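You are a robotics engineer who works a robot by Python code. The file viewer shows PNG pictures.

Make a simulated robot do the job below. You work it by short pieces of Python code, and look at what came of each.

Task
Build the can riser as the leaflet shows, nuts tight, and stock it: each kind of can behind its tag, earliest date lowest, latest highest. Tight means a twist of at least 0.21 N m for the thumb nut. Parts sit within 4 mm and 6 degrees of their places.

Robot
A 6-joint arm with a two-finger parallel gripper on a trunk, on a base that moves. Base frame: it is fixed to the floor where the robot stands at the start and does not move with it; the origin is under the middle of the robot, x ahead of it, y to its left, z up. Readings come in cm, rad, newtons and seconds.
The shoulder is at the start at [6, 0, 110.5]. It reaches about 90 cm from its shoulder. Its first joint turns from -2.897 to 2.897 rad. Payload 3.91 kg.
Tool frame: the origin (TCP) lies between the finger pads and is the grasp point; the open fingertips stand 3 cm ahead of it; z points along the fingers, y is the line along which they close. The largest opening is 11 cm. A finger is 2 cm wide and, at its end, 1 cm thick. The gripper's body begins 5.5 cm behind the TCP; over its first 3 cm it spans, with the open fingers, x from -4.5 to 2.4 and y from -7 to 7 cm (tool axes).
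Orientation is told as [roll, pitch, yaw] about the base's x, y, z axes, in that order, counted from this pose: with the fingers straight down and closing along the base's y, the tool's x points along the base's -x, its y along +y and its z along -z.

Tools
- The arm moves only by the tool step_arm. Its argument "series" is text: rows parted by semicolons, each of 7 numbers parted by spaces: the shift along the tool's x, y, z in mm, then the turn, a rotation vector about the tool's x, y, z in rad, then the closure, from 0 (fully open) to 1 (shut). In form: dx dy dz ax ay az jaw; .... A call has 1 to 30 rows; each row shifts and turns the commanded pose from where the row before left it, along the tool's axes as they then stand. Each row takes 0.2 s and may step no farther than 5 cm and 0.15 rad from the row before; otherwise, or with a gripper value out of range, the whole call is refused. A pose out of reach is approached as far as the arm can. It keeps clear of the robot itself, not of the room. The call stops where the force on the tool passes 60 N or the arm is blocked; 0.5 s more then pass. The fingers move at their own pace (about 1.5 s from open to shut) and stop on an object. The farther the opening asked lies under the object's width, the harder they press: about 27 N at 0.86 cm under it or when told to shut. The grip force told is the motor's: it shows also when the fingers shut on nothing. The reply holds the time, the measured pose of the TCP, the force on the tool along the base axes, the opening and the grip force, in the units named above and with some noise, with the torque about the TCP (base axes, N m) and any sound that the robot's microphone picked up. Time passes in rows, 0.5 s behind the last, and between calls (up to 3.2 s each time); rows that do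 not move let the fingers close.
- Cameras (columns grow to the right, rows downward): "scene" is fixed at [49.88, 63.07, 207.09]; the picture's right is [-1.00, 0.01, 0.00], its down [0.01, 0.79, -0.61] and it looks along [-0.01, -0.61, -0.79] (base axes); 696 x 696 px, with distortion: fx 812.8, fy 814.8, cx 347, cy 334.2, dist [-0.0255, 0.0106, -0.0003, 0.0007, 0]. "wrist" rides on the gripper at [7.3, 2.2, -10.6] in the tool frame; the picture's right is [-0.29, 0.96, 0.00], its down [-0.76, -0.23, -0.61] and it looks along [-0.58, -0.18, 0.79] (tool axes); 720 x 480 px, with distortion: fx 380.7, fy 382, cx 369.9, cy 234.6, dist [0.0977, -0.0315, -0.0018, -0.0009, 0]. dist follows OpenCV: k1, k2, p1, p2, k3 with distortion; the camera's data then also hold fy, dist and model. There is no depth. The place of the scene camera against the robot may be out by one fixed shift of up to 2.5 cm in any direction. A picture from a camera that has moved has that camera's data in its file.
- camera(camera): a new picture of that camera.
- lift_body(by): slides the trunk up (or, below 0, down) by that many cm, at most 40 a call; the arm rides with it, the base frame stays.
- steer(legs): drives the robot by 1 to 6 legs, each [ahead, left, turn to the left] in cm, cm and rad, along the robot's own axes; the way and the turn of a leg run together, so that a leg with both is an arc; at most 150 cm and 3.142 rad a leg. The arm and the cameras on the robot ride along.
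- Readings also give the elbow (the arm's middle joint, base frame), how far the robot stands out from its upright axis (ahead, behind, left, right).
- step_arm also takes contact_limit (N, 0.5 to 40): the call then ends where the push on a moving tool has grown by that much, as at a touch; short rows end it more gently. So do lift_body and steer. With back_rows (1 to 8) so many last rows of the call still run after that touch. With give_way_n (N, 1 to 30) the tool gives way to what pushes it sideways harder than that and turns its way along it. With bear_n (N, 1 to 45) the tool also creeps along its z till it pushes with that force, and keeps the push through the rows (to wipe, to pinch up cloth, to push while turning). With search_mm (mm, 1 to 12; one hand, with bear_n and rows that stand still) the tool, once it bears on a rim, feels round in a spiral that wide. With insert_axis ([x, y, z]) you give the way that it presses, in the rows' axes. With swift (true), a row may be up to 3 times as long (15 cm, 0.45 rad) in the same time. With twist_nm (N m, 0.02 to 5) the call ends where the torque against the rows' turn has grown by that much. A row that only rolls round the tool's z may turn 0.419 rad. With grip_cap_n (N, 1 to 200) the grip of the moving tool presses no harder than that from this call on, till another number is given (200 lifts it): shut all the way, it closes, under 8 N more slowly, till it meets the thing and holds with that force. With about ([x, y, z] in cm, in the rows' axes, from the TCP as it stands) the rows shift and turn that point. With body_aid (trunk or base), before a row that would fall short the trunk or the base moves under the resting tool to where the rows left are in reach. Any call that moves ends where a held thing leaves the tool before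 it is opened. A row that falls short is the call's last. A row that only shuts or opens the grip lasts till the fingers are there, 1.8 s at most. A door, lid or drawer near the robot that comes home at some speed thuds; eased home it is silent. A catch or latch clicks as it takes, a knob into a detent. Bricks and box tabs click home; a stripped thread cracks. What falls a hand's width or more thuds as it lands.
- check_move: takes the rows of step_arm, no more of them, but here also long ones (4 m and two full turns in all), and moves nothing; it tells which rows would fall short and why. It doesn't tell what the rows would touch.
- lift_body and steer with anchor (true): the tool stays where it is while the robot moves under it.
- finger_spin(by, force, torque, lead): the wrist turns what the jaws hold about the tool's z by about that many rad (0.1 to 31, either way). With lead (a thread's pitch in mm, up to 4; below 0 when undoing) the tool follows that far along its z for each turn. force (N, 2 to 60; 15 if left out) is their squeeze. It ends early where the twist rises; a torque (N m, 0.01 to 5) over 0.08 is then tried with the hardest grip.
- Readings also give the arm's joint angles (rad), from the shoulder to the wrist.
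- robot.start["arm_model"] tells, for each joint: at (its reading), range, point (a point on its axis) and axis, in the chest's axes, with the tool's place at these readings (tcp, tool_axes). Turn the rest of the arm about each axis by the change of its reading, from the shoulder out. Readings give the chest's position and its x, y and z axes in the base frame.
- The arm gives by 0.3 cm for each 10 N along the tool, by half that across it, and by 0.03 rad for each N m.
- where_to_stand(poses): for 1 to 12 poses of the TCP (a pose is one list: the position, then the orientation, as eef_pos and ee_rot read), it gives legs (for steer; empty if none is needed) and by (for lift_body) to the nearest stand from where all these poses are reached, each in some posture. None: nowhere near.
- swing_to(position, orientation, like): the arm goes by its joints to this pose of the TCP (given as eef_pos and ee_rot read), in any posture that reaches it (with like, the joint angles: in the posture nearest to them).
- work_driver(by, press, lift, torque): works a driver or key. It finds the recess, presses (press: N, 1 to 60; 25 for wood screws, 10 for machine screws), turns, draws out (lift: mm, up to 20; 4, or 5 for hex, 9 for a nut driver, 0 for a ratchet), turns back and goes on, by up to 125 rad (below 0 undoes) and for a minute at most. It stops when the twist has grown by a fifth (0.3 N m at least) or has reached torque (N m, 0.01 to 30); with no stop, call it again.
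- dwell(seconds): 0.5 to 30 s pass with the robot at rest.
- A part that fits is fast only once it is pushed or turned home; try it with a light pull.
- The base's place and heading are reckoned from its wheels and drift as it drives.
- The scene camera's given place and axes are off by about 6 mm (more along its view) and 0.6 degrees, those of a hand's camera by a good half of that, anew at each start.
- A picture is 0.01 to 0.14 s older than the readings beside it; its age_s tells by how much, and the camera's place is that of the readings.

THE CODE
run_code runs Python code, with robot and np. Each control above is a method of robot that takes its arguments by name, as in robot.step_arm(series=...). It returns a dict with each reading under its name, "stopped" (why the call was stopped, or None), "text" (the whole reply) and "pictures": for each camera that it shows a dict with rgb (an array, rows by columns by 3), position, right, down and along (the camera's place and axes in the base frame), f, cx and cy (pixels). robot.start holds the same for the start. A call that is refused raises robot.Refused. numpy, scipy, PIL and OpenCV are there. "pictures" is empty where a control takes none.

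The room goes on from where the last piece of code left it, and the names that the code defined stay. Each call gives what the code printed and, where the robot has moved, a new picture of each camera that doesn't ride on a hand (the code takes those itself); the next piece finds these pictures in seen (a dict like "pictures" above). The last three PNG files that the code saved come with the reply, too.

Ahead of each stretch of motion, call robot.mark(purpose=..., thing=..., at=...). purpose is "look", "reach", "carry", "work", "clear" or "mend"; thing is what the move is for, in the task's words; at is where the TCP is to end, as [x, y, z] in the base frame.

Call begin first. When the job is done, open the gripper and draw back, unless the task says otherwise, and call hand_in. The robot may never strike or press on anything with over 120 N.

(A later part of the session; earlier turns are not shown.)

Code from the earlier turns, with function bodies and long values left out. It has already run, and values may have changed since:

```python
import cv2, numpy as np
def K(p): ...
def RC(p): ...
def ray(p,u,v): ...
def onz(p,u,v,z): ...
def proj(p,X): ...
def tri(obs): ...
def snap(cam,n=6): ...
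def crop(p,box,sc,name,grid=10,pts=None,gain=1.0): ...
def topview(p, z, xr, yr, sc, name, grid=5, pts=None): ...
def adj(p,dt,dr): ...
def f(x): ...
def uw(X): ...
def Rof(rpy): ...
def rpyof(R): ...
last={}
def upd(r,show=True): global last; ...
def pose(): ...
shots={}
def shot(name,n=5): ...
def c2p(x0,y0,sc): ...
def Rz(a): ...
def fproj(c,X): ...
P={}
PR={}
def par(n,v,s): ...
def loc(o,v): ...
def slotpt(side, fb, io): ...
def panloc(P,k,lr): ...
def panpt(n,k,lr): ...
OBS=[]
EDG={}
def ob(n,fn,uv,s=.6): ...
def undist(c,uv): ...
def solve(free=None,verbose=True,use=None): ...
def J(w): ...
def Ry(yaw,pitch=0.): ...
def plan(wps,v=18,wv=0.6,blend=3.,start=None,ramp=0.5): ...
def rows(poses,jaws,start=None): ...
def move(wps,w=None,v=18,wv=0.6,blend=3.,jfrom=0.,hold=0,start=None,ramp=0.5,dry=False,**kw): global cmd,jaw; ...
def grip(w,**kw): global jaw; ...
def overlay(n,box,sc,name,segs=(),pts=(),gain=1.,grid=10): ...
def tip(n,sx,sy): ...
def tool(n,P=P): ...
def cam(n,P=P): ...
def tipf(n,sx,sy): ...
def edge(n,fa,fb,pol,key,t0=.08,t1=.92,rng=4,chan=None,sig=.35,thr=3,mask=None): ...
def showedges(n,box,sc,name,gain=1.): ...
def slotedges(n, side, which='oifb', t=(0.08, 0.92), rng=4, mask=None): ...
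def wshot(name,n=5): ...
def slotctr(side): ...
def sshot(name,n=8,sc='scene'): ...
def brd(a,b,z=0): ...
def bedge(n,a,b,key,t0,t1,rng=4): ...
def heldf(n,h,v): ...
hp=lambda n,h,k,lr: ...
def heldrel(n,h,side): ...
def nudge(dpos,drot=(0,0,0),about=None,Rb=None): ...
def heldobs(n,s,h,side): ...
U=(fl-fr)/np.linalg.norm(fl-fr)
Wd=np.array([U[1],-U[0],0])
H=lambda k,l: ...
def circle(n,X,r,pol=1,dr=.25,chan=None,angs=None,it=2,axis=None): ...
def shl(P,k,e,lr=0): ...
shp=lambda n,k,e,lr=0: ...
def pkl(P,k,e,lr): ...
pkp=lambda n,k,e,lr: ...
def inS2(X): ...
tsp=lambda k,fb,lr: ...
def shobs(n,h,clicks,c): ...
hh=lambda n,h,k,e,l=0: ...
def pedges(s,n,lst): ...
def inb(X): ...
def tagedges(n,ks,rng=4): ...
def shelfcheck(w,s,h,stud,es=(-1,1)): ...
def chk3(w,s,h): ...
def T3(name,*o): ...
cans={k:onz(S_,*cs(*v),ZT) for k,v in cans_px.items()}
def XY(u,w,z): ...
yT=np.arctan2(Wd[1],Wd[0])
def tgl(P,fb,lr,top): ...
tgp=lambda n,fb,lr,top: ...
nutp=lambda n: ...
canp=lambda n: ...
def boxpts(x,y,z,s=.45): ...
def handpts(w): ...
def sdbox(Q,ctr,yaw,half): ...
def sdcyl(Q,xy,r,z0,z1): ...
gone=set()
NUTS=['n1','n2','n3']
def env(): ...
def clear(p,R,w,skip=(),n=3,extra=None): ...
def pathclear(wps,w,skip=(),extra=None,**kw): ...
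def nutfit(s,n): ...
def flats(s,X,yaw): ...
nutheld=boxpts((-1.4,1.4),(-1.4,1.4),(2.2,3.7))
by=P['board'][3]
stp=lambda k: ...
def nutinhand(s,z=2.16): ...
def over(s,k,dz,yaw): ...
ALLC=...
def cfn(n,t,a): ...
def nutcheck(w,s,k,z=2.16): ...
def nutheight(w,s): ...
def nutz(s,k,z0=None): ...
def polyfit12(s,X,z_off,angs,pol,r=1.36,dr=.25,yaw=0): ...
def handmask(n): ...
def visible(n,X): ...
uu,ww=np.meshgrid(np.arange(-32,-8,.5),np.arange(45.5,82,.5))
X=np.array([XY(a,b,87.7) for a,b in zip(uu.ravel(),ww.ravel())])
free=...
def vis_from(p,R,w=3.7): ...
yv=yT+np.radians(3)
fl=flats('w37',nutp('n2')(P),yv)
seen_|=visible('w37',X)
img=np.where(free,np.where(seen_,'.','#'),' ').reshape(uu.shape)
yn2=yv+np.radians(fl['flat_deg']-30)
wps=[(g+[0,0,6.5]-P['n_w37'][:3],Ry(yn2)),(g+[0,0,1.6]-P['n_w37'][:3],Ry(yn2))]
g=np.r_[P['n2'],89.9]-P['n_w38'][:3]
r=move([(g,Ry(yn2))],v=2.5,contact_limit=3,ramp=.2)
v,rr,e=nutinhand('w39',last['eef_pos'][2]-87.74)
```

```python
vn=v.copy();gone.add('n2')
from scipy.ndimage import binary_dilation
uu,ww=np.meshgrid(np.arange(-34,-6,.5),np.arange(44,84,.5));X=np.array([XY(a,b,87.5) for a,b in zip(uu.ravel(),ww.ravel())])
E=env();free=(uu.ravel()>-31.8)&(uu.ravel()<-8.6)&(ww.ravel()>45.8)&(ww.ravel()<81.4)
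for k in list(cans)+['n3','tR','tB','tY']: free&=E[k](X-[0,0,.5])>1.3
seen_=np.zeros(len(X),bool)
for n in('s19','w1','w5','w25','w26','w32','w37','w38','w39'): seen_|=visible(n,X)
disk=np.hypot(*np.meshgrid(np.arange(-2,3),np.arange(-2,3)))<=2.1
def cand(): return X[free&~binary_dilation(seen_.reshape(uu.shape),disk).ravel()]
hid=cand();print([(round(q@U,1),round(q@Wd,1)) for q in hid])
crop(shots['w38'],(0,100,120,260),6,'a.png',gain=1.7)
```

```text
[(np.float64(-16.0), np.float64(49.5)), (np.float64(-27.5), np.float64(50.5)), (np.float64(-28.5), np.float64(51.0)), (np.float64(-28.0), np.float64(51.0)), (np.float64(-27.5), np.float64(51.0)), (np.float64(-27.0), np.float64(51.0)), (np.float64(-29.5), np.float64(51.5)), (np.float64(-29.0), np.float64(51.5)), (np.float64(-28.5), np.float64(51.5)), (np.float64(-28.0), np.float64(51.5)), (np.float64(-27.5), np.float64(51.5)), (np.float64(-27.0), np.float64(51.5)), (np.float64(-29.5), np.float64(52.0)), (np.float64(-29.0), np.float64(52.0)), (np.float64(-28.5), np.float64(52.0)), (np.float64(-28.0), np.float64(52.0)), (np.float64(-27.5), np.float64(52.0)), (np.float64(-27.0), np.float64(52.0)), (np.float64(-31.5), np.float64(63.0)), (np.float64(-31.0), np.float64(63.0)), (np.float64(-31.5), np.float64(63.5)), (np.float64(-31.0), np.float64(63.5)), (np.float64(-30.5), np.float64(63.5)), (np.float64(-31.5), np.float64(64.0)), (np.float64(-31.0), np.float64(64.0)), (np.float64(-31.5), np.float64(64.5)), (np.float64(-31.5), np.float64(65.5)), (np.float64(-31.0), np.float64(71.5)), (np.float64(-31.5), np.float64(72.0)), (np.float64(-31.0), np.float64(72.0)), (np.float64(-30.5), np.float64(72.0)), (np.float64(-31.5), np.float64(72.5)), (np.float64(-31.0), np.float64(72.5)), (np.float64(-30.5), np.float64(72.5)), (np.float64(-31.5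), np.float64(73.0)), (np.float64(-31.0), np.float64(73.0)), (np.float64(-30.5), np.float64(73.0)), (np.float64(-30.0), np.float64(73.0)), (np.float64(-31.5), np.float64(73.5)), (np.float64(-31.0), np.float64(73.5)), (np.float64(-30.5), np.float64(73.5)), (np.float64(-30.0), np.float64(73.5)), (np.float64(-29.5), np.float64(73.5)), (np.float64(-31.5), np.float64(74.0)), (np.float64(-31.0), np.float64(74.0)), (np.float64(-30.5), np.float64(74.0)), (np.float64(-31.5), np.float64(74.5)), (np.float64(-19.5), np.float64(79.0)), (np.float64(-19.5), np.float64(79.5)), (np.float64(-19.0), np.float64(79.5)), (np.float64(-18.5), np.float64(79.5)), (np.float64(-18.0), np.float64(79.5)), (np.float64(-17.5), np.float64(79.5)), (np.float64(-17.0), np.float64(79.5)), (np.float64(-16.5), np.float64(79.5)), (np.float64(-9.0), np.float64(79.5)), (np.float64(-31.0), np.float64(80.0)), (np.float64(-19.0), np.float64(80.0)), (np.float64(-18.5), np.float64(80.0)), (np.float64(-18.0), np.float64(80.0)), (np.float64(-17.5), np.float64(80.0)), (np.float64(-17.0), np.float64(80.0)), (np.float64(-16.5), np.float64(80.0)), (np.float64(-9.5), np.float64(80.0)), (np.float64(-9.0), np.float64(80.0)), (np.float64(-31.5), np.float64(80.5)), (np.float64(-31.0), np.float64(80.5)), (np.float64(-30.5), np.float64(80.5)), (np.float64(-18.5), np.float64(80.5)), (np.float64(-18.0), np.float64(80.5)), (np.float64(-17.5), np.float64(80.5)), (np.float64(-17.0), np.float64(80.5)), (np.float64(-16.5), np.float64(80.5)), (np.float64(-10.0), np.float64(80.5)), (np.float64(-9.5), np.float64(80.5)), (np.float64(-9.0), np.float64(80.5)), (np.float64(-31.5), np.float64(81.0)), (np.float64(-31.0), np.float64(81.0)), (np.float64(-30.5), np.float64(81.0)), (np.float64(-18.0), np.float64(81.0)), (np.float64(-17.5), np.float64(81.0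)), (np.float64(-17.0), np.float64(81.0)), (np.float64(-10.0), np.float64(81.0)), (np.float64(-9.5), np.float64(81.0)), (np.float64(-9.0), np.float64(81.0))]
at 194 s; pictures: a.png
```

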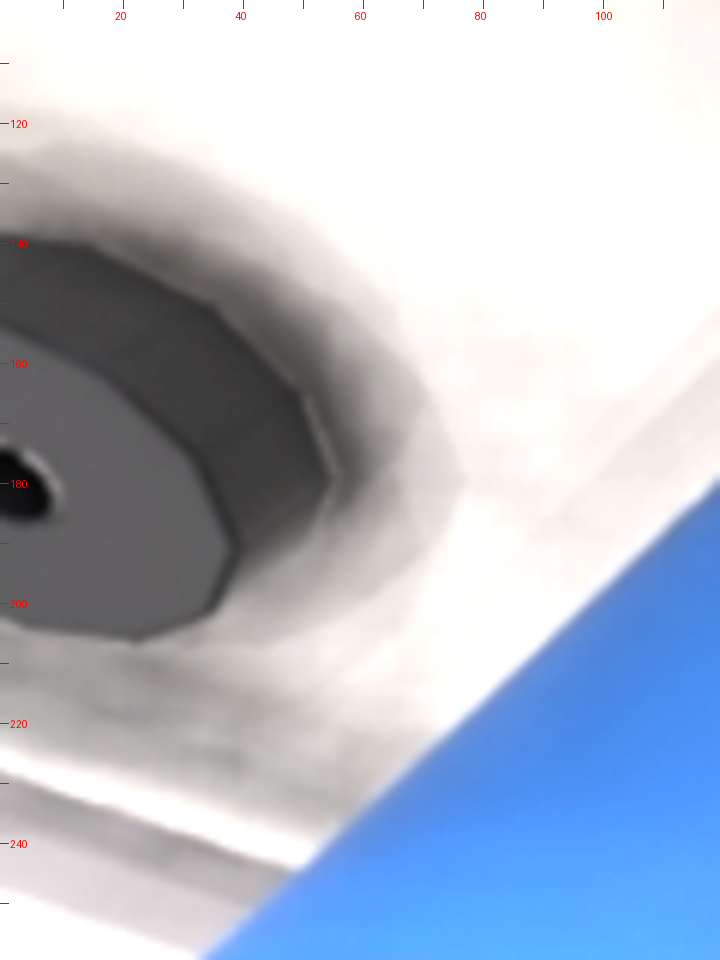

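```python
spots={'a(-28,51.5)':(-28.3,51.6),'b(-31,64.5)':(-31.2,64.5),'c(-31,73.5)':(-30.8,73.5),'d(-17.7,80.5)':(-17.6,80.6),'e(-9.3,80.8)':(-9.4,80.7),'f(-31,80.7)':(-31.2,80.7)}
SP=np.array([XY(u+du,w+dw,87.7) for u,w in spots.values() for du,dw in((0,0),(1.1,0),(-1.1,0),(0,1.1),(0,-1.1))])
def spotvis(p,R,w=2.7):
    shots['wtmp']=dict(shots['w26']);shots['wtmp'].update(tcp=np.array(p),R=R,w=w);return visible('wtmp',SP).reshape(-1,5).sum(1)
res=[]
for u0,w0,z in[(-20.7,67.7,101),(-20.7,71,101),(-18,70,101),(-15,66,101),(-24,68,101),(-24,72,100.5),(-20,74,100.5),(-10,62,101)]:
    for dy in(-110,-90,-65,-41,-15,10,35):
        v=spotvis(XY(u0,w0,z),Ry(yT+np.radians(dy)));res.append(((v>0).sum(),u0,w0,z,dy,v.tolist()))
for r_ in sorted(res,reverse=True)[:14]: print(r_)
print([r_ for r_ in res if r_[1]==-20.7 and r_[2]==67.7])
```

```text
(np.int64(4), -15, 66, 101, -65, [5, 1, 0, 3, 1, 0])
(np.int64(4), -18, 70, 101, -90, [5, 5, 1, 4, 0, 0])
(np.int64(4), -20, 74, 100.5, -65, [4, 5, 4, 5, 0, 0])
(np.int64(4), -20.7, 71, 101, -65, [5, 3, 1, 2, 0, 0])
(np.int64(4), -24, 68, 101, 35, [0, 1, 2, 1, 0, 5])
(np.int64(3), -15, 66, 101, -41, [5, 0, 0, 2, 1, 0])
(np.int64(3), -18, 70, 101, -41, [1, 3, 0, 1, 0, 0])
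(np.int64(3), -20, 74, 100.5, -90, [5, 0, 1, 3, 0, 0])
(np.int64(3), -20.7, 67.7, 101, -90, [5, 5, 2, 0, 0, 0])
(np.int64(3), -24, 72, 100.5, -65, [4, 5, 3, 0, 0, 0])
(np.int64(3), -24, 72, 100.5, -110, [5, 1, 4, 0, 0, 0])
(np.int64(3), -24, 68, 101, -90, [5, 4, 1, 0, 0, 0])
(np.int64(3), -24, 68, 101, -110, [3, 3, 4, 0, 0, 0])
(np.int64(2), -10, 62, 101, -41, [3, 0, 0, 0, 3, 0])
[(np.int64(1), -20.7, 67.7, 101, -110, [0, 0, 4, 0, 0, 0]), (np.int64(3), -20.7, 67.7, 101, -90, [5, 5, 2, 0, 0, 0]), (np.int64(1), -20.7, 67.7, 101, -65, [5, 0, 0, 0, 0, 0]), (np.int64(2), -20.7, 67.7, 101, -41, [5, 1, 0, 0, 0, 0]), (np.int64(1), -20.7, 67.7, 101, -15, [0, 0, 0, 0, 0, 1]), (np.int64(0), -20.7, 67.7, 101, 10, [0, 0, 0, 0, 0, 0]), (np.int64(1), -20.7, 67.7, 101, 35, [0, 0, 0, 0, 0, 4])]
at 194 s; pictures: none, as the robot has not moved
```

```python
p,R=pose();yl=yT+np.radians(-85)
wps=[(p+[0,0,6],R),(p+[0,0,9],Ry(yn2-.2)),(XY(-18.2,70.5,100.5),Ry(yl))]
print(pathclear(wps,2.7,extra=nutheld,blend=1.2));move(wps,v=9,blend=1.2,dry=True)
robot.mark(purpose='carry',thing='second thumb nut',at=list(stp('hL')(P)+[0,0,3.7]))
move(wps,v=9,wv=.7,blend=1.2)
wshot('w40',10)
overlay('w40',(0,0,720,480),2,'a.png',grid=0,gain=1.2,pts=SP[::5])
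```

```text
[(1.49, 'body', 'B_oct'), (1.51, 'body', 'B_mar'), (2.24, 'held', 'B_oct'), (2.38, 'finger', 'B_oct')]
13 rows every row is in reach
t 196.7 pos [41.83, -59.34, 100.57] rot [0.005, -0.009, -2.185] F [0.3, 0.1, -1.1] T [-0.03, 0.01, 0.0] w 2.7 g 26.6 stop None
  err [0.   0.26 0.07] [-0.01   0.001  0.005] q [0.501, 1.218, 0.0, 0.403, -0.003, 1.51, 0.974] trunk [-54.5, 4.5]
   ["joints allow a turn about the tool's z of: [1.92, -3.84]"]
at 197 s; pictures: scene, a.png
```

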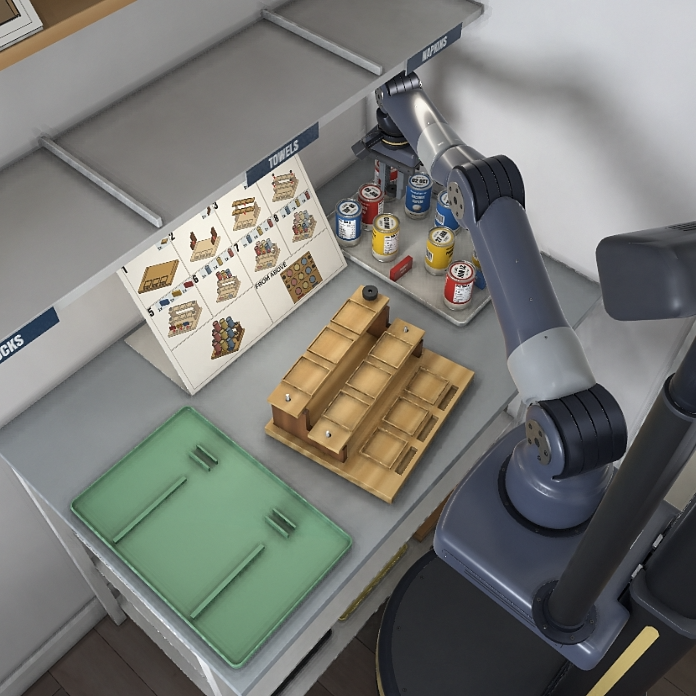

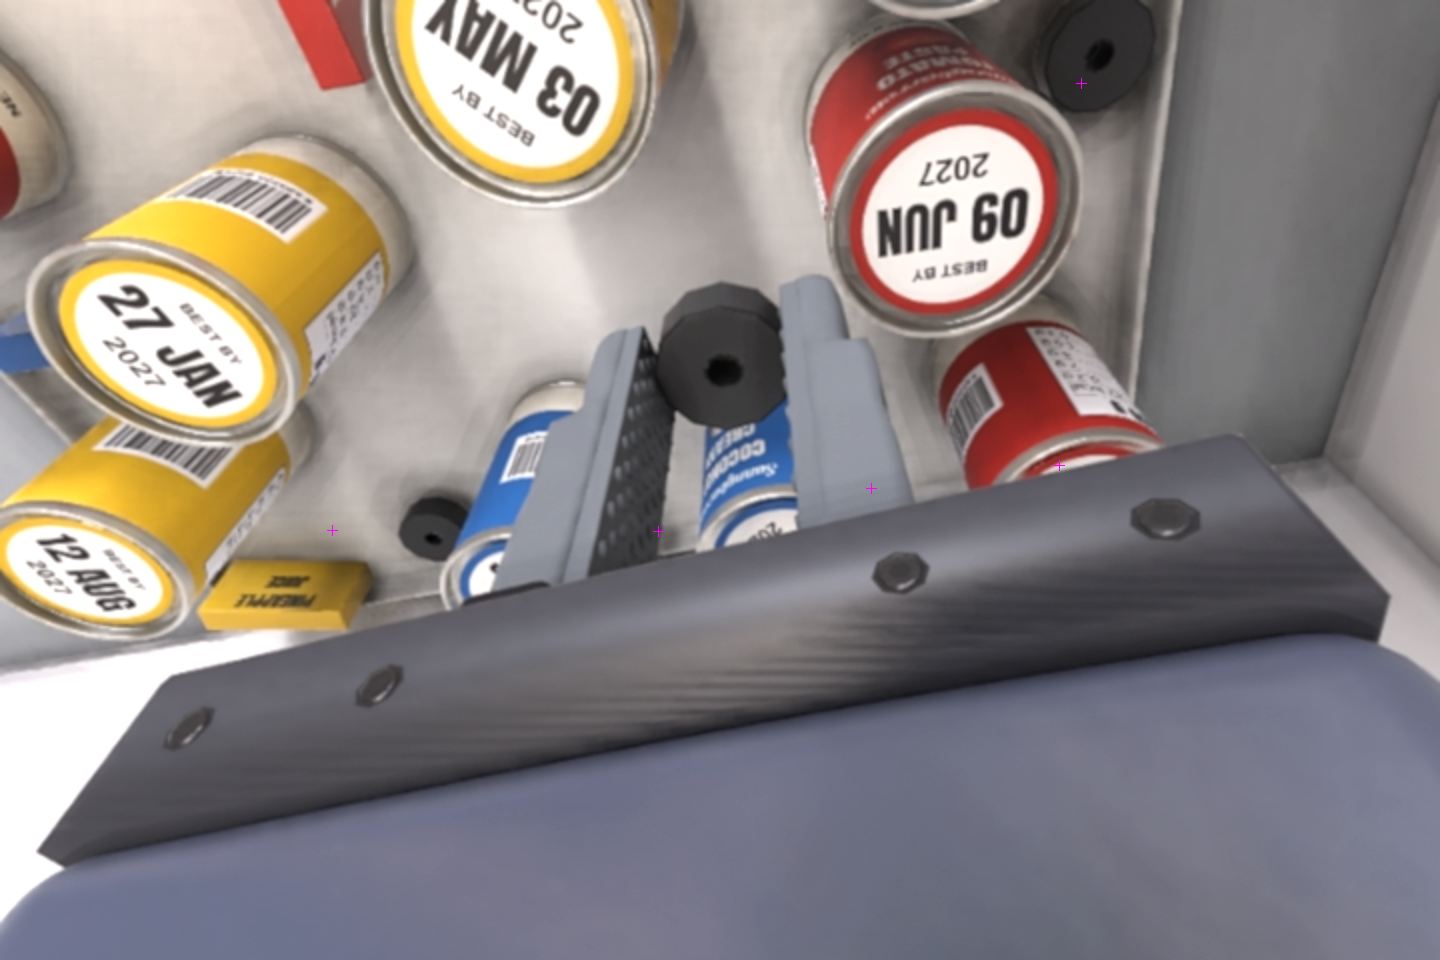

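```python
c=c2p(0,0,2)
par('n4',onz(cam('w40'),*c(1100,54),87.74)[:2],2);NUTS.append('n4');print(nutfit('w40','n4'))
ob('w40',nutp('n3'),c(432,538),.6);ob('w38',nutp('n3'),c2p(0,100,6)(5,482),1.5)
for k in('Y_jan','Y_aug','R_jun'):
    X_,r,e=circle('w40',canp(k)(P),1.9,pol=-1,dr=.4,chan=[0,0,1],it=3);print(k,X_-canp(k)(P),r,e);ob('w40',canp(k),fproj(cam('w40'),X_)[0],.6)
for a,xy in[((-1,1,0),(364,561)),((-1,1,1),(345,613)),((1,1,1),(349,629)),((1,-1,1),(205,630))]: ob('w40',tgp('tY',*a),c(*xy),.8)
solve(free=['n_w40','n4','n3','Y_jan','Y_aug','R_jun','tY'],verbose=False)
for k in('n3','n4','tY'): print(k,uw(np.r_[P[k][:2],0]))
print('wall foot',uw(onz(cam('w40'),*c(1325,455),86.05)),'back rim',uw(onz(cam('w40'),*c(1172,50),87.3)),uw(onz(cam('w40'),*c(1137,380),87.3)))
ysl=by-np.pi/2
h=stp('hL')(P)+[0,0,3.75+4.6]
wps=[(XY(-10,58,100.8),Ry(yl)),(XY(-1,53.5,105),Ry(yl)),(h,Ry(ysl))]
print(pathclear(wps,2.7,extra=nutheld))
robot.mark(purpose='carry',thing='second thumb nut',at=list(stp('hL')(P)+[0,0,3.3]))
move(wps,v=18)
wshot('w41',8);sshot('s41')
overlay('w41',(200,0,600,260),3,'a.png',pts=[cfn(*a)(P) for a in ALLC]+[stp('hL')(P)])
```

```text
(array([ 50.588, -65.504,  87.743]), np.float64(0.34849308971173243), 0.01599282927953453)
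Y_jan [-0.07  -0.045  0.   ] 1.9207298967892346 0.003501896911371925
Y_aug [-0.119 -0.032  0.   ] 1.920984131594298 0.004952255229600081
R_jun [ 0.028 -0.127  0.   ] 1.925633616237401 1.906655187728892e-15
{'s0': 0.42, 'w1': 0.52, 'w0': 0.5, 'w2': 0.37, 'w3': 0.45, 'w5': 1.01, 'w9': 0.54, 'w10': 0.61, 'w11': 0.61, 'w13': 0.35, 'w14': 0.24, 's16': 0.32, 'w16': 0.49, 's11': 0.39, 's12': 0.08, 's17': 0.09, 'w19': 0.28, 'w21': 0.36, 's21': 0.2, 'w22': 0.37, 's22': 0.4, 's23': 0.46, 'w25': 0.49, 's19': 0.38, 'w26': 0.41, 's25': 0.32, 'w32': 0.48, 'w33': 0.72, 'w36': 0.55, 's36': 0.21, 'w37': 0.04, 'w38': 1.45, 'w40': 0.92, 'w1e': 0.14, 's0e': 0.13, 'w2e': 0.09, 'w3e': 0.12, 'w0e': 0.13, 'w5e': 0.39, 's5e': 0.16, 'w6e': 0.07, 'w9e': 0.12, 'w11e': 0.32, 's11e': 0.17, 'w16e': 0.1, 's16e': 0.12, 'w17e': 0.1, 's19e': 0.22, 's18e': 0.14, 's21e': 0.1, 'w21e': 0.21, 'w22e': 0.24, 'w23e': 0.23}
n3 [-29.391  55.307   0.   ]
n4 [-16.957  80.931   0.   ]
tY [-31.248  47.866   0.   ]
wall foot [-34.213  91.207  86.05 ] back rim [-17.402  82.953  87.3  ] [-28.03   83.232  87.3  ]
[(2.17, 'wrist', 'shelf'), (2.33, 'held', 'Y_may'), (2.58, 'held', 'p_nut_hR'), (3.23, 'tip', 'p_nut_hR')]
t 201.4 pos [59.86, -10.24, 107.0] rot [0.0, 0.001, -2.123] F [-0.5, 0.1, 0.2] T [0.01, -0.02, 0.0] w 2.7 g 26.9 stop None
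  err [-0.05 -0.13  0.24] [ 0.001 -0.001  0.   ] q [-0.396, 0.48, 0.0, 1.52, 0.0, 1.14, 1.806] trunk [-54.5, 4.5]
   ["joints allow a turn about the tool's z of: [1.047, -4.712]"]
at 201 s; pictures: scene, a.png
```

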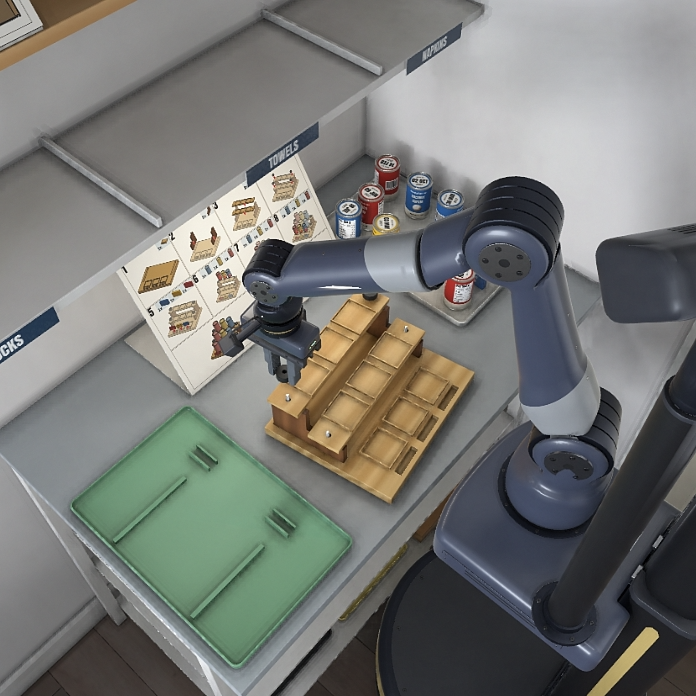

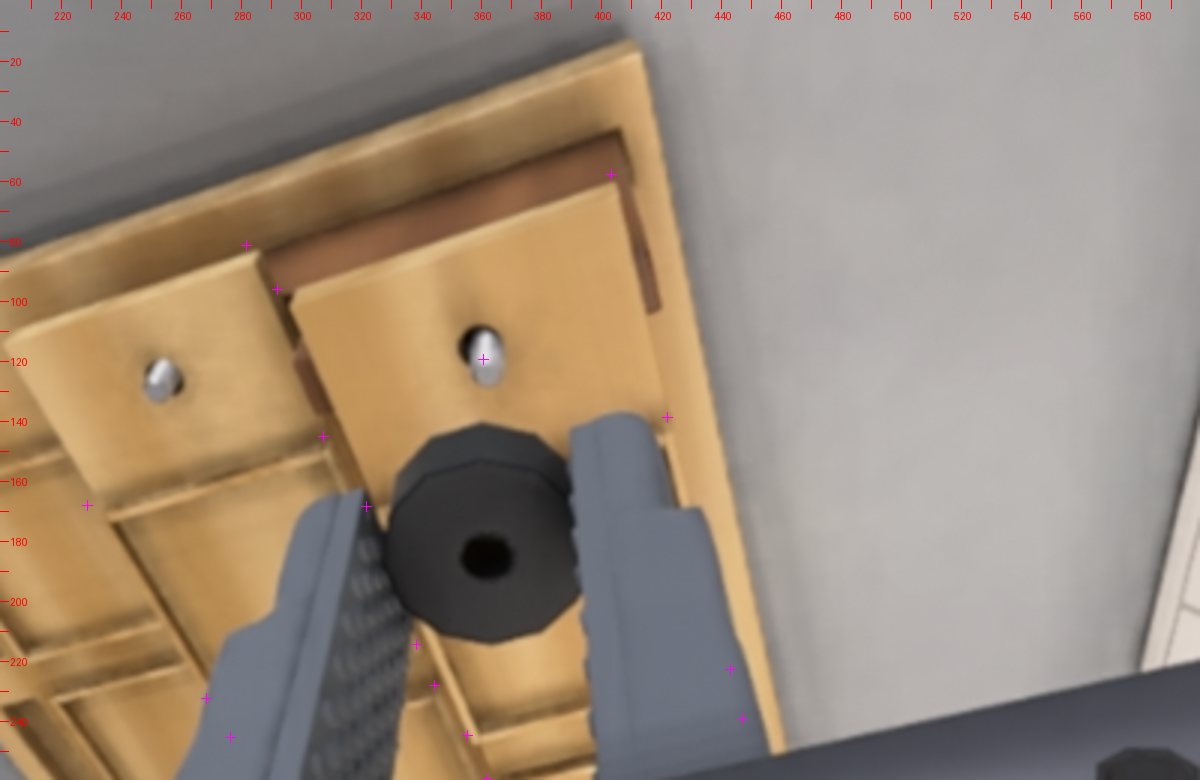

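```python
def boardshift(s):
    # shift of the board between the first scene picture and this one, from its edges
    out=[];keep=P['board'].copy();pr=PR['board'];res=[]
    for n in('s25',s):
        bedge(n,(-1,1),(-1,-1),'front',.03,.97,rng=2.5);bedge(n,(-1,-1),(1,-1),'right',.03,.38,rng=2.5);tagedges(n,(-1,0,1),rng=1.6)
        PR['board']=(keep.copy(),np.array([1,1,1e-3,.05]));sv=[o for o in OBS];OBS[:]=[];solve(free=['board'],use=[n],verbose=False);OBS[:]=sv;res.append(P['board'].copy());P['board']=keep.copy()
        for k in[k for k in EDG if k[0]==n]: EDG.pop(k)
    PR['board']=pr;return res[1]-res[0]
print('board shift',boardshift('s41'))
c=c2p(200,0,3);C=cam('w41');zs_=P['hiS'][2];zl_=P['loS'][2]
LM={}
def landmark(name,s,uv,z): LM[name]=onz(cam(s),*uv,z);return LM[name]
def lmf(name): X_=LM[name].copy();return lambda P:X_
landmark('hc_f','w41',c(292,301),zs_);landmark('hc_b','w41',c(617,193),zs_);landmark('lc_b','w41',c(258,261),zl_);landmark('lc_f','w41',c(5,346),zl_);landmark('lp_f','w41',c(107,517),zl_+.5);landmark('lp_b','w41',c(333,445),zl_+.5)
S_hL=landmark('stud','w41',c(486,371),zs_+1.125)
print(inb(S_hL),inb(stp('hL')(P)),[inb(LM[k]) for k in('hc_f','hc_b')],np.linalg.norm(LM['hc_f']-LM['hc_b']))
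v,rr,e=nutinhand('w41',2.1);print(v);vn=v
P['sthL']=S_hL[:2].copy()
overlay('w41',(330,90,400,150),12,'a.png',pts=[S_hL,S_hL-[0,0,1.125]])
```

```text
{'s25e': 0.18}
{'s41e': 0.18}
board shift [-0.002 -0.004 -0.    -0.   ]
[ 3.881 12.592 10.452] [ 3.9   12.801 10.453] [array([ 0.839, 14.362,  9.327]), array([ 6.737, 14.36 ,  9.327])] 5.898091023405098
[ 0.004 -0.001  2.1  ]
at 201 s; pictures: a.png
```

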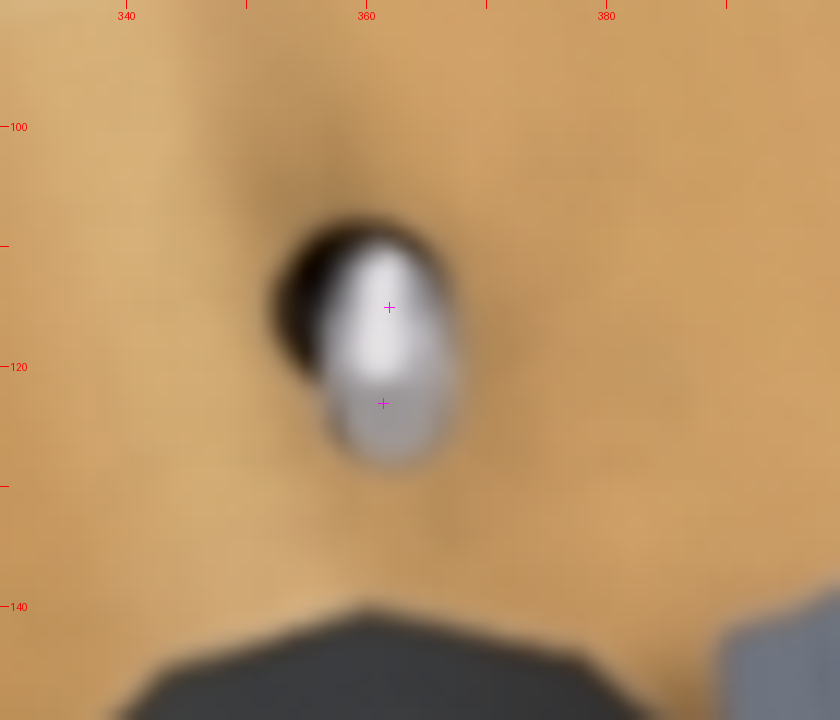

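```python
c=c2p(200,0,3)
for a,xy in [(('hiS','c',(-1,-1)),(290,303)),(('hiS','c',(-1,1)),(619,190)),(('loS','c',(-1,1)),(259,259)),(('loS','c',(-1,-1)),(4,346)),(('loS','p',(-1,-1,-1)),(104,517)),(('loS','p',(-1,-1,1)),(336,444)),(('hiS','p',(-1,1,-1)),(475,746)),(('hiS','p',(-1,-1,1)),(671,431))]: ob('w41',cfn(*a),c(*xy),.8)
ob('w41',brd(1,1),c(640,50),.8)
print(bedge('w41',(1,1),(1,-1),'back',.03,.5,rng=6))
solve(free=['n_w41'],use=['w41'],verbose=False);print(P['n_w41'],PR['n_w41'][0])
S_hL=onz(cam('w41'),362.2,124.5,P['hiS'][2]+1.125);print(inb(S_hL))
Xh,r,_=circle('w41',shp('hiS','h',-1)(P),.4,pol=1,dr=.2,angs=np.arange(-20,170,10)+np.degrees(by)+45,it=3);print('hole',inb(Xh),inb(shp('hiS','h',-1)(P)),r)
P['sthL']=S_hL[:2].copy()
t,R=tool('w41');print(stp('hL')(P)-(t+R@(vn+[0,0,1.5])))
robot.mark(purpose='carry',thing='second thumb nut',at=list(over('w41','hL',0,ysl)[0]))
move([over('w41','hL',.35,ysl)],v=6)
wshot('w42',8);sshot('s42')
overlay('w42',(200,0,600,260),3,'a.png',pts=[cfn(*a)(P) for a in ALLC])
overlay('s42',(255,355,325,425),12,'b.png',pts=[stp('hL')(P)])
```

```text
24
{'w41': 0.96, 'w41e': 0.19}
[ 0.169  0.173  0.039  0.    -0.002 -0.001] [ 0.065 -0.121 -0.074  0.     0.     0.   ]
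[ 3.828 12.788 10.452]
hole [ 3.722 12.866  9.327] [ 3.696 12.906  9.327] 0.4295713563878369
[-0.196 -0.019 -5.029]
t 203.1 pos [59.73, -10.22, 102.39] rot [0.0, 0.001, -2.123] F [-0.9, 0.2, 0.6] T [0.0, -0.01, 0.02] w 2.7 g 26.3 stop None
  err [0.06 0.04 0.07] [ 0.001 -0.003 -0.001] q [-0.396, 0.548, 0.0, 1.58, 0.0, 1.012, 1.806] trunk [-54.5, 4.5]
   ["joints allow a turn about the tool's z of: [1.222, -4.712]"]
at 203 s; pictures: scene, a.png, b.png
```

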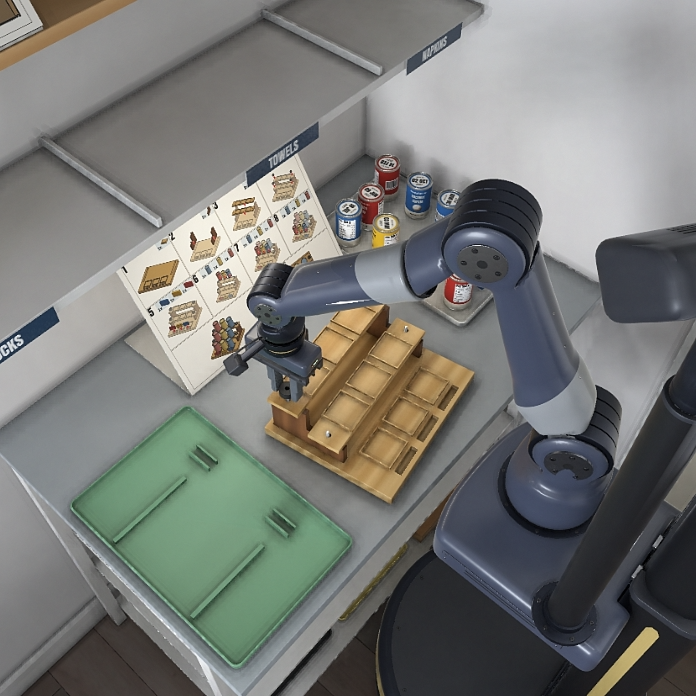

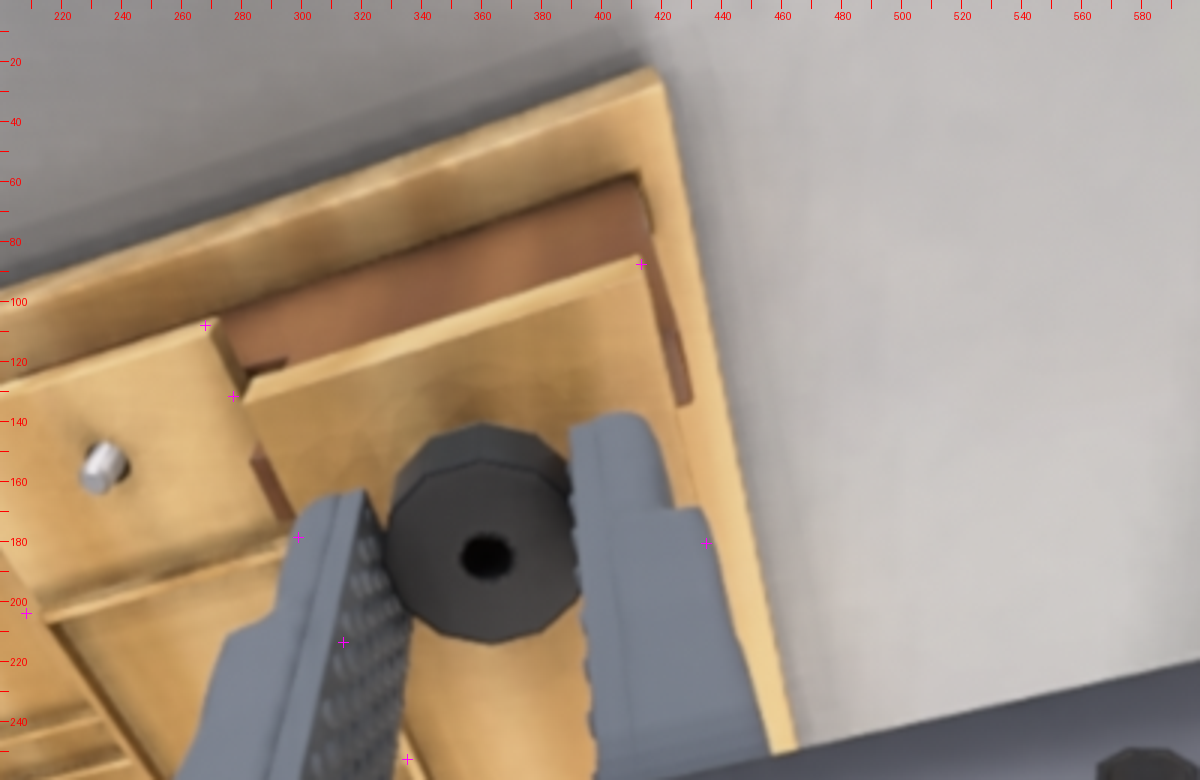

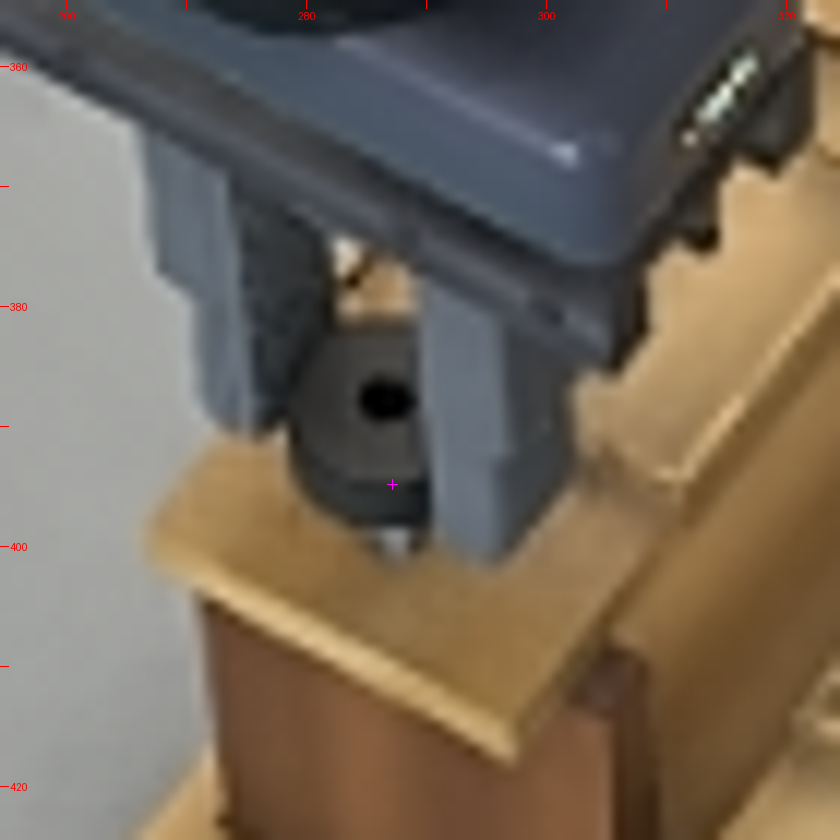

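```python
def wshot(name,n=6):
    p=shot(name,n);par('n_'+name,np.zeros(6),[.13]*3+[.002]*3);return p
par('n_w42',np.zeros(6),[.13]*3+[.002]*3)
c=c2p(200,0,3)
for a,xy in [(('hiS','c',(-1,-1)),(241,404)),(('hiS','c',(-1,1)),(645,272)),(('loS','c',(-1,1)),(212,334)),(('loS','p',(-1,-1,-1)),(40,620))]: ob('w42',cfn(*a),c(*xy),.8)
ob('w42',brd(1,1),c(663,84),.8);print(bedge('w42',(1,1),(1,-1),'back',.03,.45,rng=6))
d=nutcheck('w42','s42','hL')
```

```text
24
{'w42': 0.86, 'w42e': 0.13}
scene nut top minus model [-0.139 -0.021  0.   ] 0.37349163953172365
triangulated top in tool [-0.137 -0.04   2.275] [array([-0.1,  0.2]), array([0.3, 1. ])]
n [ 0.186  0.102  0.044 -0.001 -0.001 -0.002] stud minus nut underside [-0.079  0.036 -0.424]
at 203 s; pictures: none, as the robot has not moved
```

```python
p,R=pose()
robot.mark(purpose='carry',thing='second thumb nut',at=list(p-[0,0,1]))
r=move([(p+[0,.04,-.2],R),(p+[0,.04,-1.35],R)],v=1.4,contact_limit=4,ramp=.2,blend=.1)
wshot('w43');sshot('s43');print('nut top over shelf',nutz('s43','hL',1.0))
overlay('s43',(255,355,325,425),10,'b.png',pts=[stp('hL')(P)])
```

```text
t 204.6 pos [59.75, -10.15, 101.51] rot [0.0, 0.001, -2.123] F [0.5, -0.3, -0.8] T [-0.02, -0.01, -0.02] w 2.7 g 27.2 stop stopped in row 5: the force on the tool changed by as much as was asked; the commanded pose now lies on the row's line, as far along as the tool got
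  err [0.02 0.03 0.47] [ 0.  0. -0.] q [-0.398, 0.56, 0.0, 1.587, 0.0, 0.993, 1.808] trunk [-54.5, 4.5]
   ["joints allow a turn about the tool's z of: [1.222, -4.712]", "stopped in row 5: the force on the tool changed by as much as was asked; the commanded pose now lies on the row's line, as far along as the tool got"]
nut top over shelf (np.float64(2.127), array([-0.01, -0.  ]))
at 205 s; pictures: scene, b.png
```

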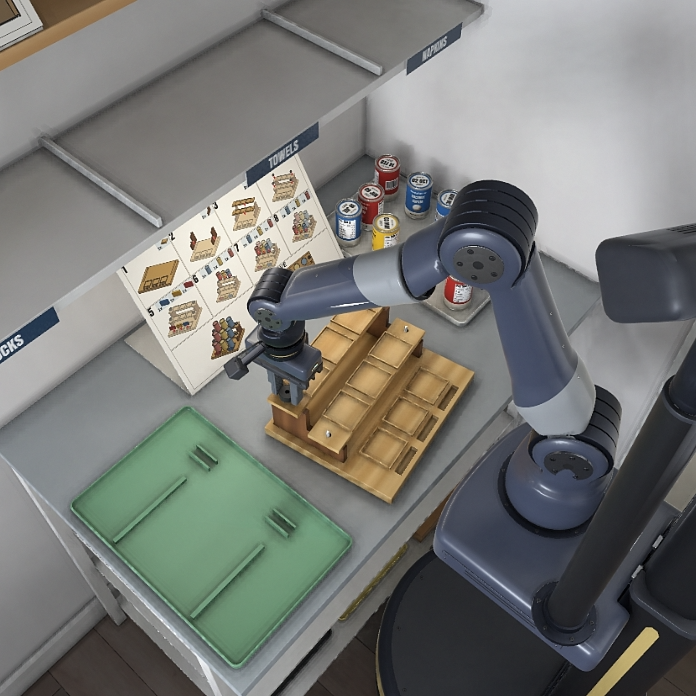

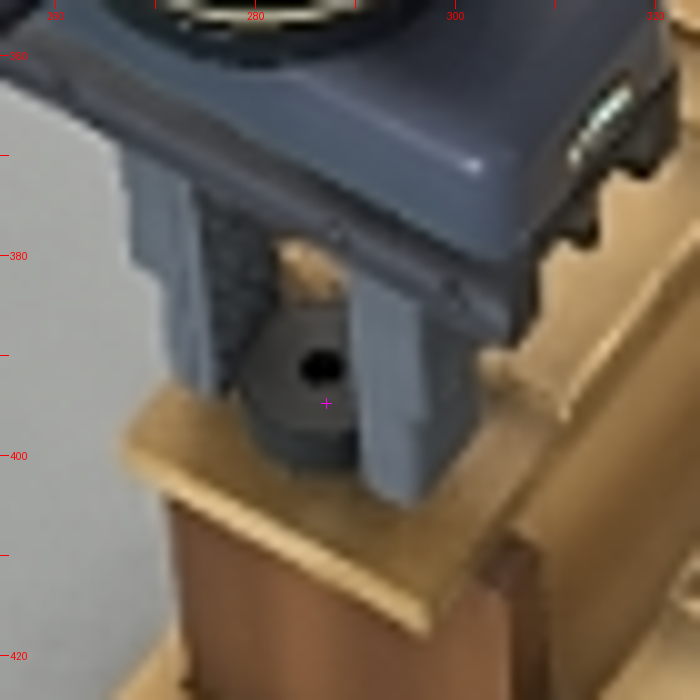

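```python
robot.mark(purpose='work',thing='second thumb nut',at=list(pose()[0]-[0,0,.35]))
r=upd(robot.finger_spin(by=31,force=15,torque=0.27,lead=0.9));print(r['text'])
jaw=J(r['grip_width'])
wshot('w44');sshot('s44');print('nut top over shelf',nutz('s44','hL',.55))
overlay('w44',(200,0,600,260),3,'a.png')
overlay('s44',(255,355,325,425),10,'b.png',pts=[stp('hL')(P)])
```

```text
t 268.7 pos [59.76, -9.99, 101.53] rot [-0.009, 0.009, -3.008] F [0.4, -0.5, -1.1] T [0.01, 0.01, 0.0] w 4.22 g 0.0 stop None
time: 268.7
eef_pos: [59.76, -9.99, 101.53]
ee_rot: [-0.009, 0.009, -3.008]
ft_force: [0.4, -0.5, -1.1]
mean force: [0.06, 0.18, -0.08]
ft_torque: [0.01, 0.01, 0.0]
grip_width: 4.22
grasp_force: 0.0
joint angles: [-0.394, 0.56, 0.0, 1.59, 0.014, 0.984, 2.681]
elbow: [34.48, -2.08, 142.81]
trunk travel left (down, up): [-54.5, 4.5]
robot x, y, heading: [13.65, 6.97, -0.711]
stands out: [55.0, 29.6, 29.6, 29.6]
chest position: [13.89, 7.06, 110.5]
chest axes: [[0.7573, -0.653, -0.0006], [0.653, 0.7573, -0.0008], [0.001, 0.0002, 1.0]]
fingers rolled: 19.722
strokes: 7
nut top over shelf (np.float64(1.936), array([-0.02, -0.  ]))
at 269 s; pictures: scene, a.png, b.png
```

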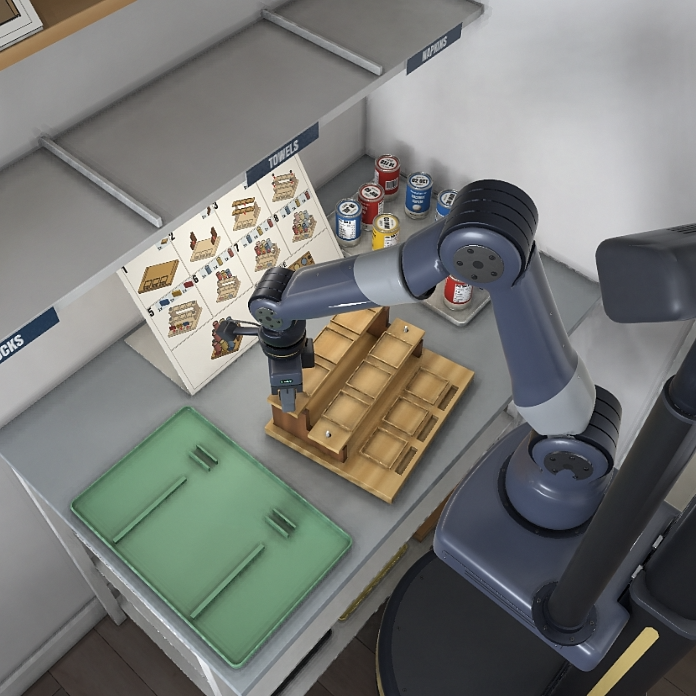

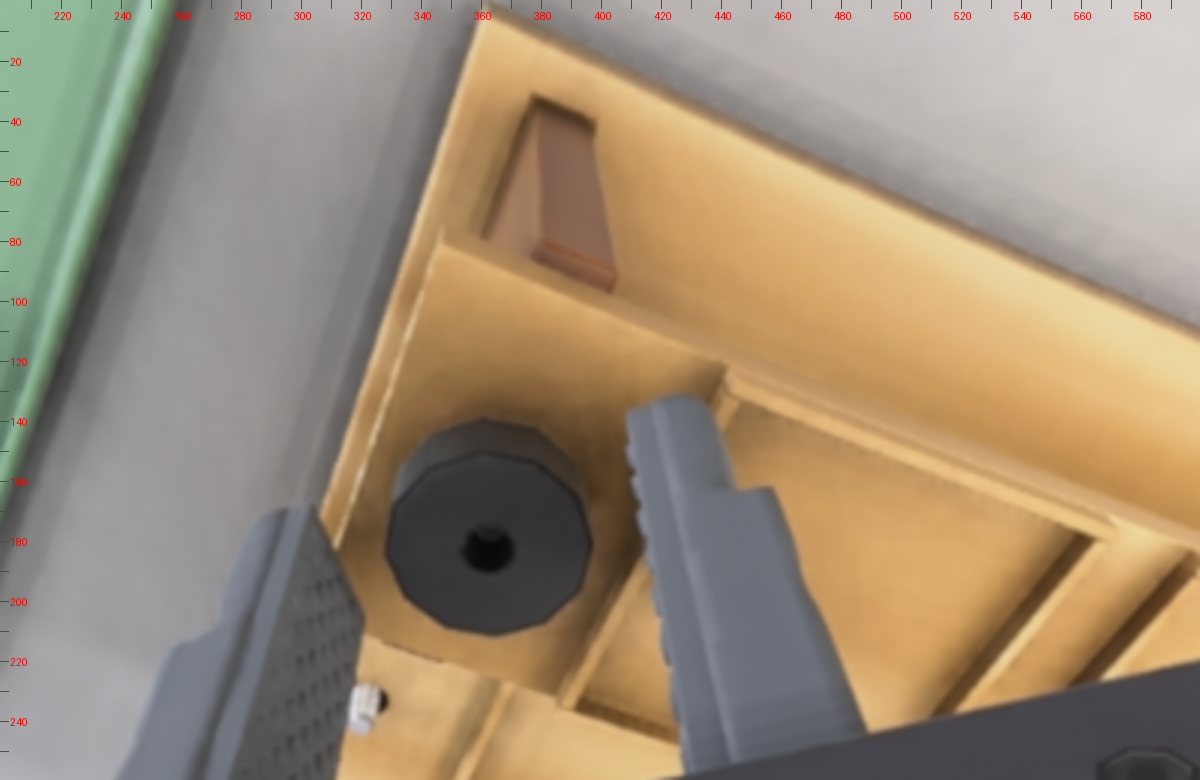

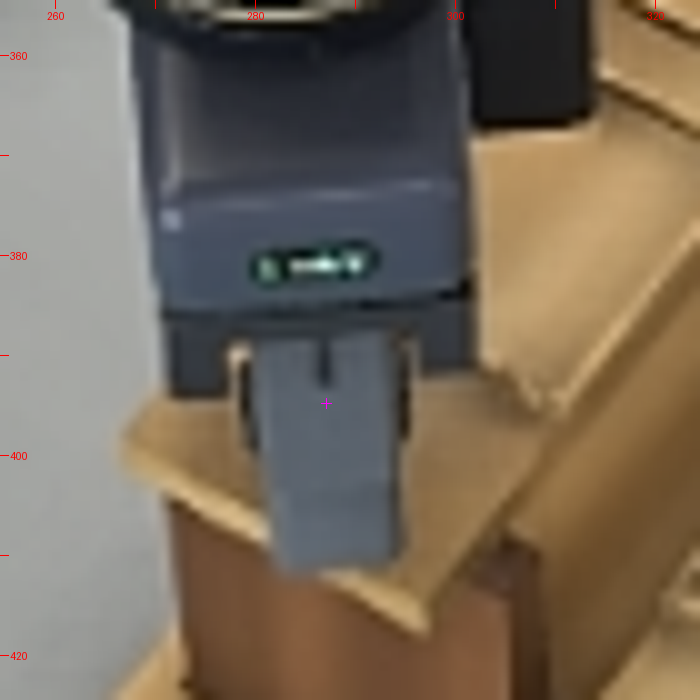

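```python
robot.mark(purpose='work',thing='second thumb nut',at=list(pose()[0]-[0,0,.1]))
r=upd(robot.finger_spin(by=14,force=15,torque=0.27,lead=1.0));print(r['text'])
jaw=J(r['grip_width'])
wshot('w45');sshot('s45')
overlay('w45',(200,0,600,260),3,'a.png')
overlay('s45',(255,355,325,425),10,'b.png',pts=[stp('hL')(P)])
```

```text
t 309.2 pos [59.81, -10.14, 101.63] rot [0.006, -0.016, 0.149] F [-0.7, 0.4, 0.5] T [0.01, 0.02, 0.01] w 4.27 g 0.0 stop the twist at the wrist rose to the torque asked for
time: 309.2
eef_pos: [59.81, -10.14, 101.63]
ee_rot: [0.006, -0.016, 0.149]
ft_force: [-0.7, 0.4, 0.5]
mean force: [-0.04, -0.3, -0.17]
ft_torque: [0.01, 0.02, 0.01]
grip_width: 4.27
grasp_force: 0.0
joint angles: [-0.393, 0.555, 0.0, 1.595, 0.016, 0.977, -0.475]
elbow: [34.04, -1.91, 142.67]
trunk travel left (down, up): [-54.5, 4.5]
robot x, y, heading: [13.65, 6.97, -0.711]
stands out: [51.8, 29.6, 29.6, 29.6]
chest position: [13.89, 7.06, 110.5]
chest axes: [[0.7573, -0.653, -0.0006], [0.653, 0.7573, -0.0008], [0.001, 0.0002, 1.0]]
fingers rolled: 6.161
strokes: 5
stopped: the twist at the wrist rose to the torque asked for
at 309 s; pictures: scene, a.png, b.png
```

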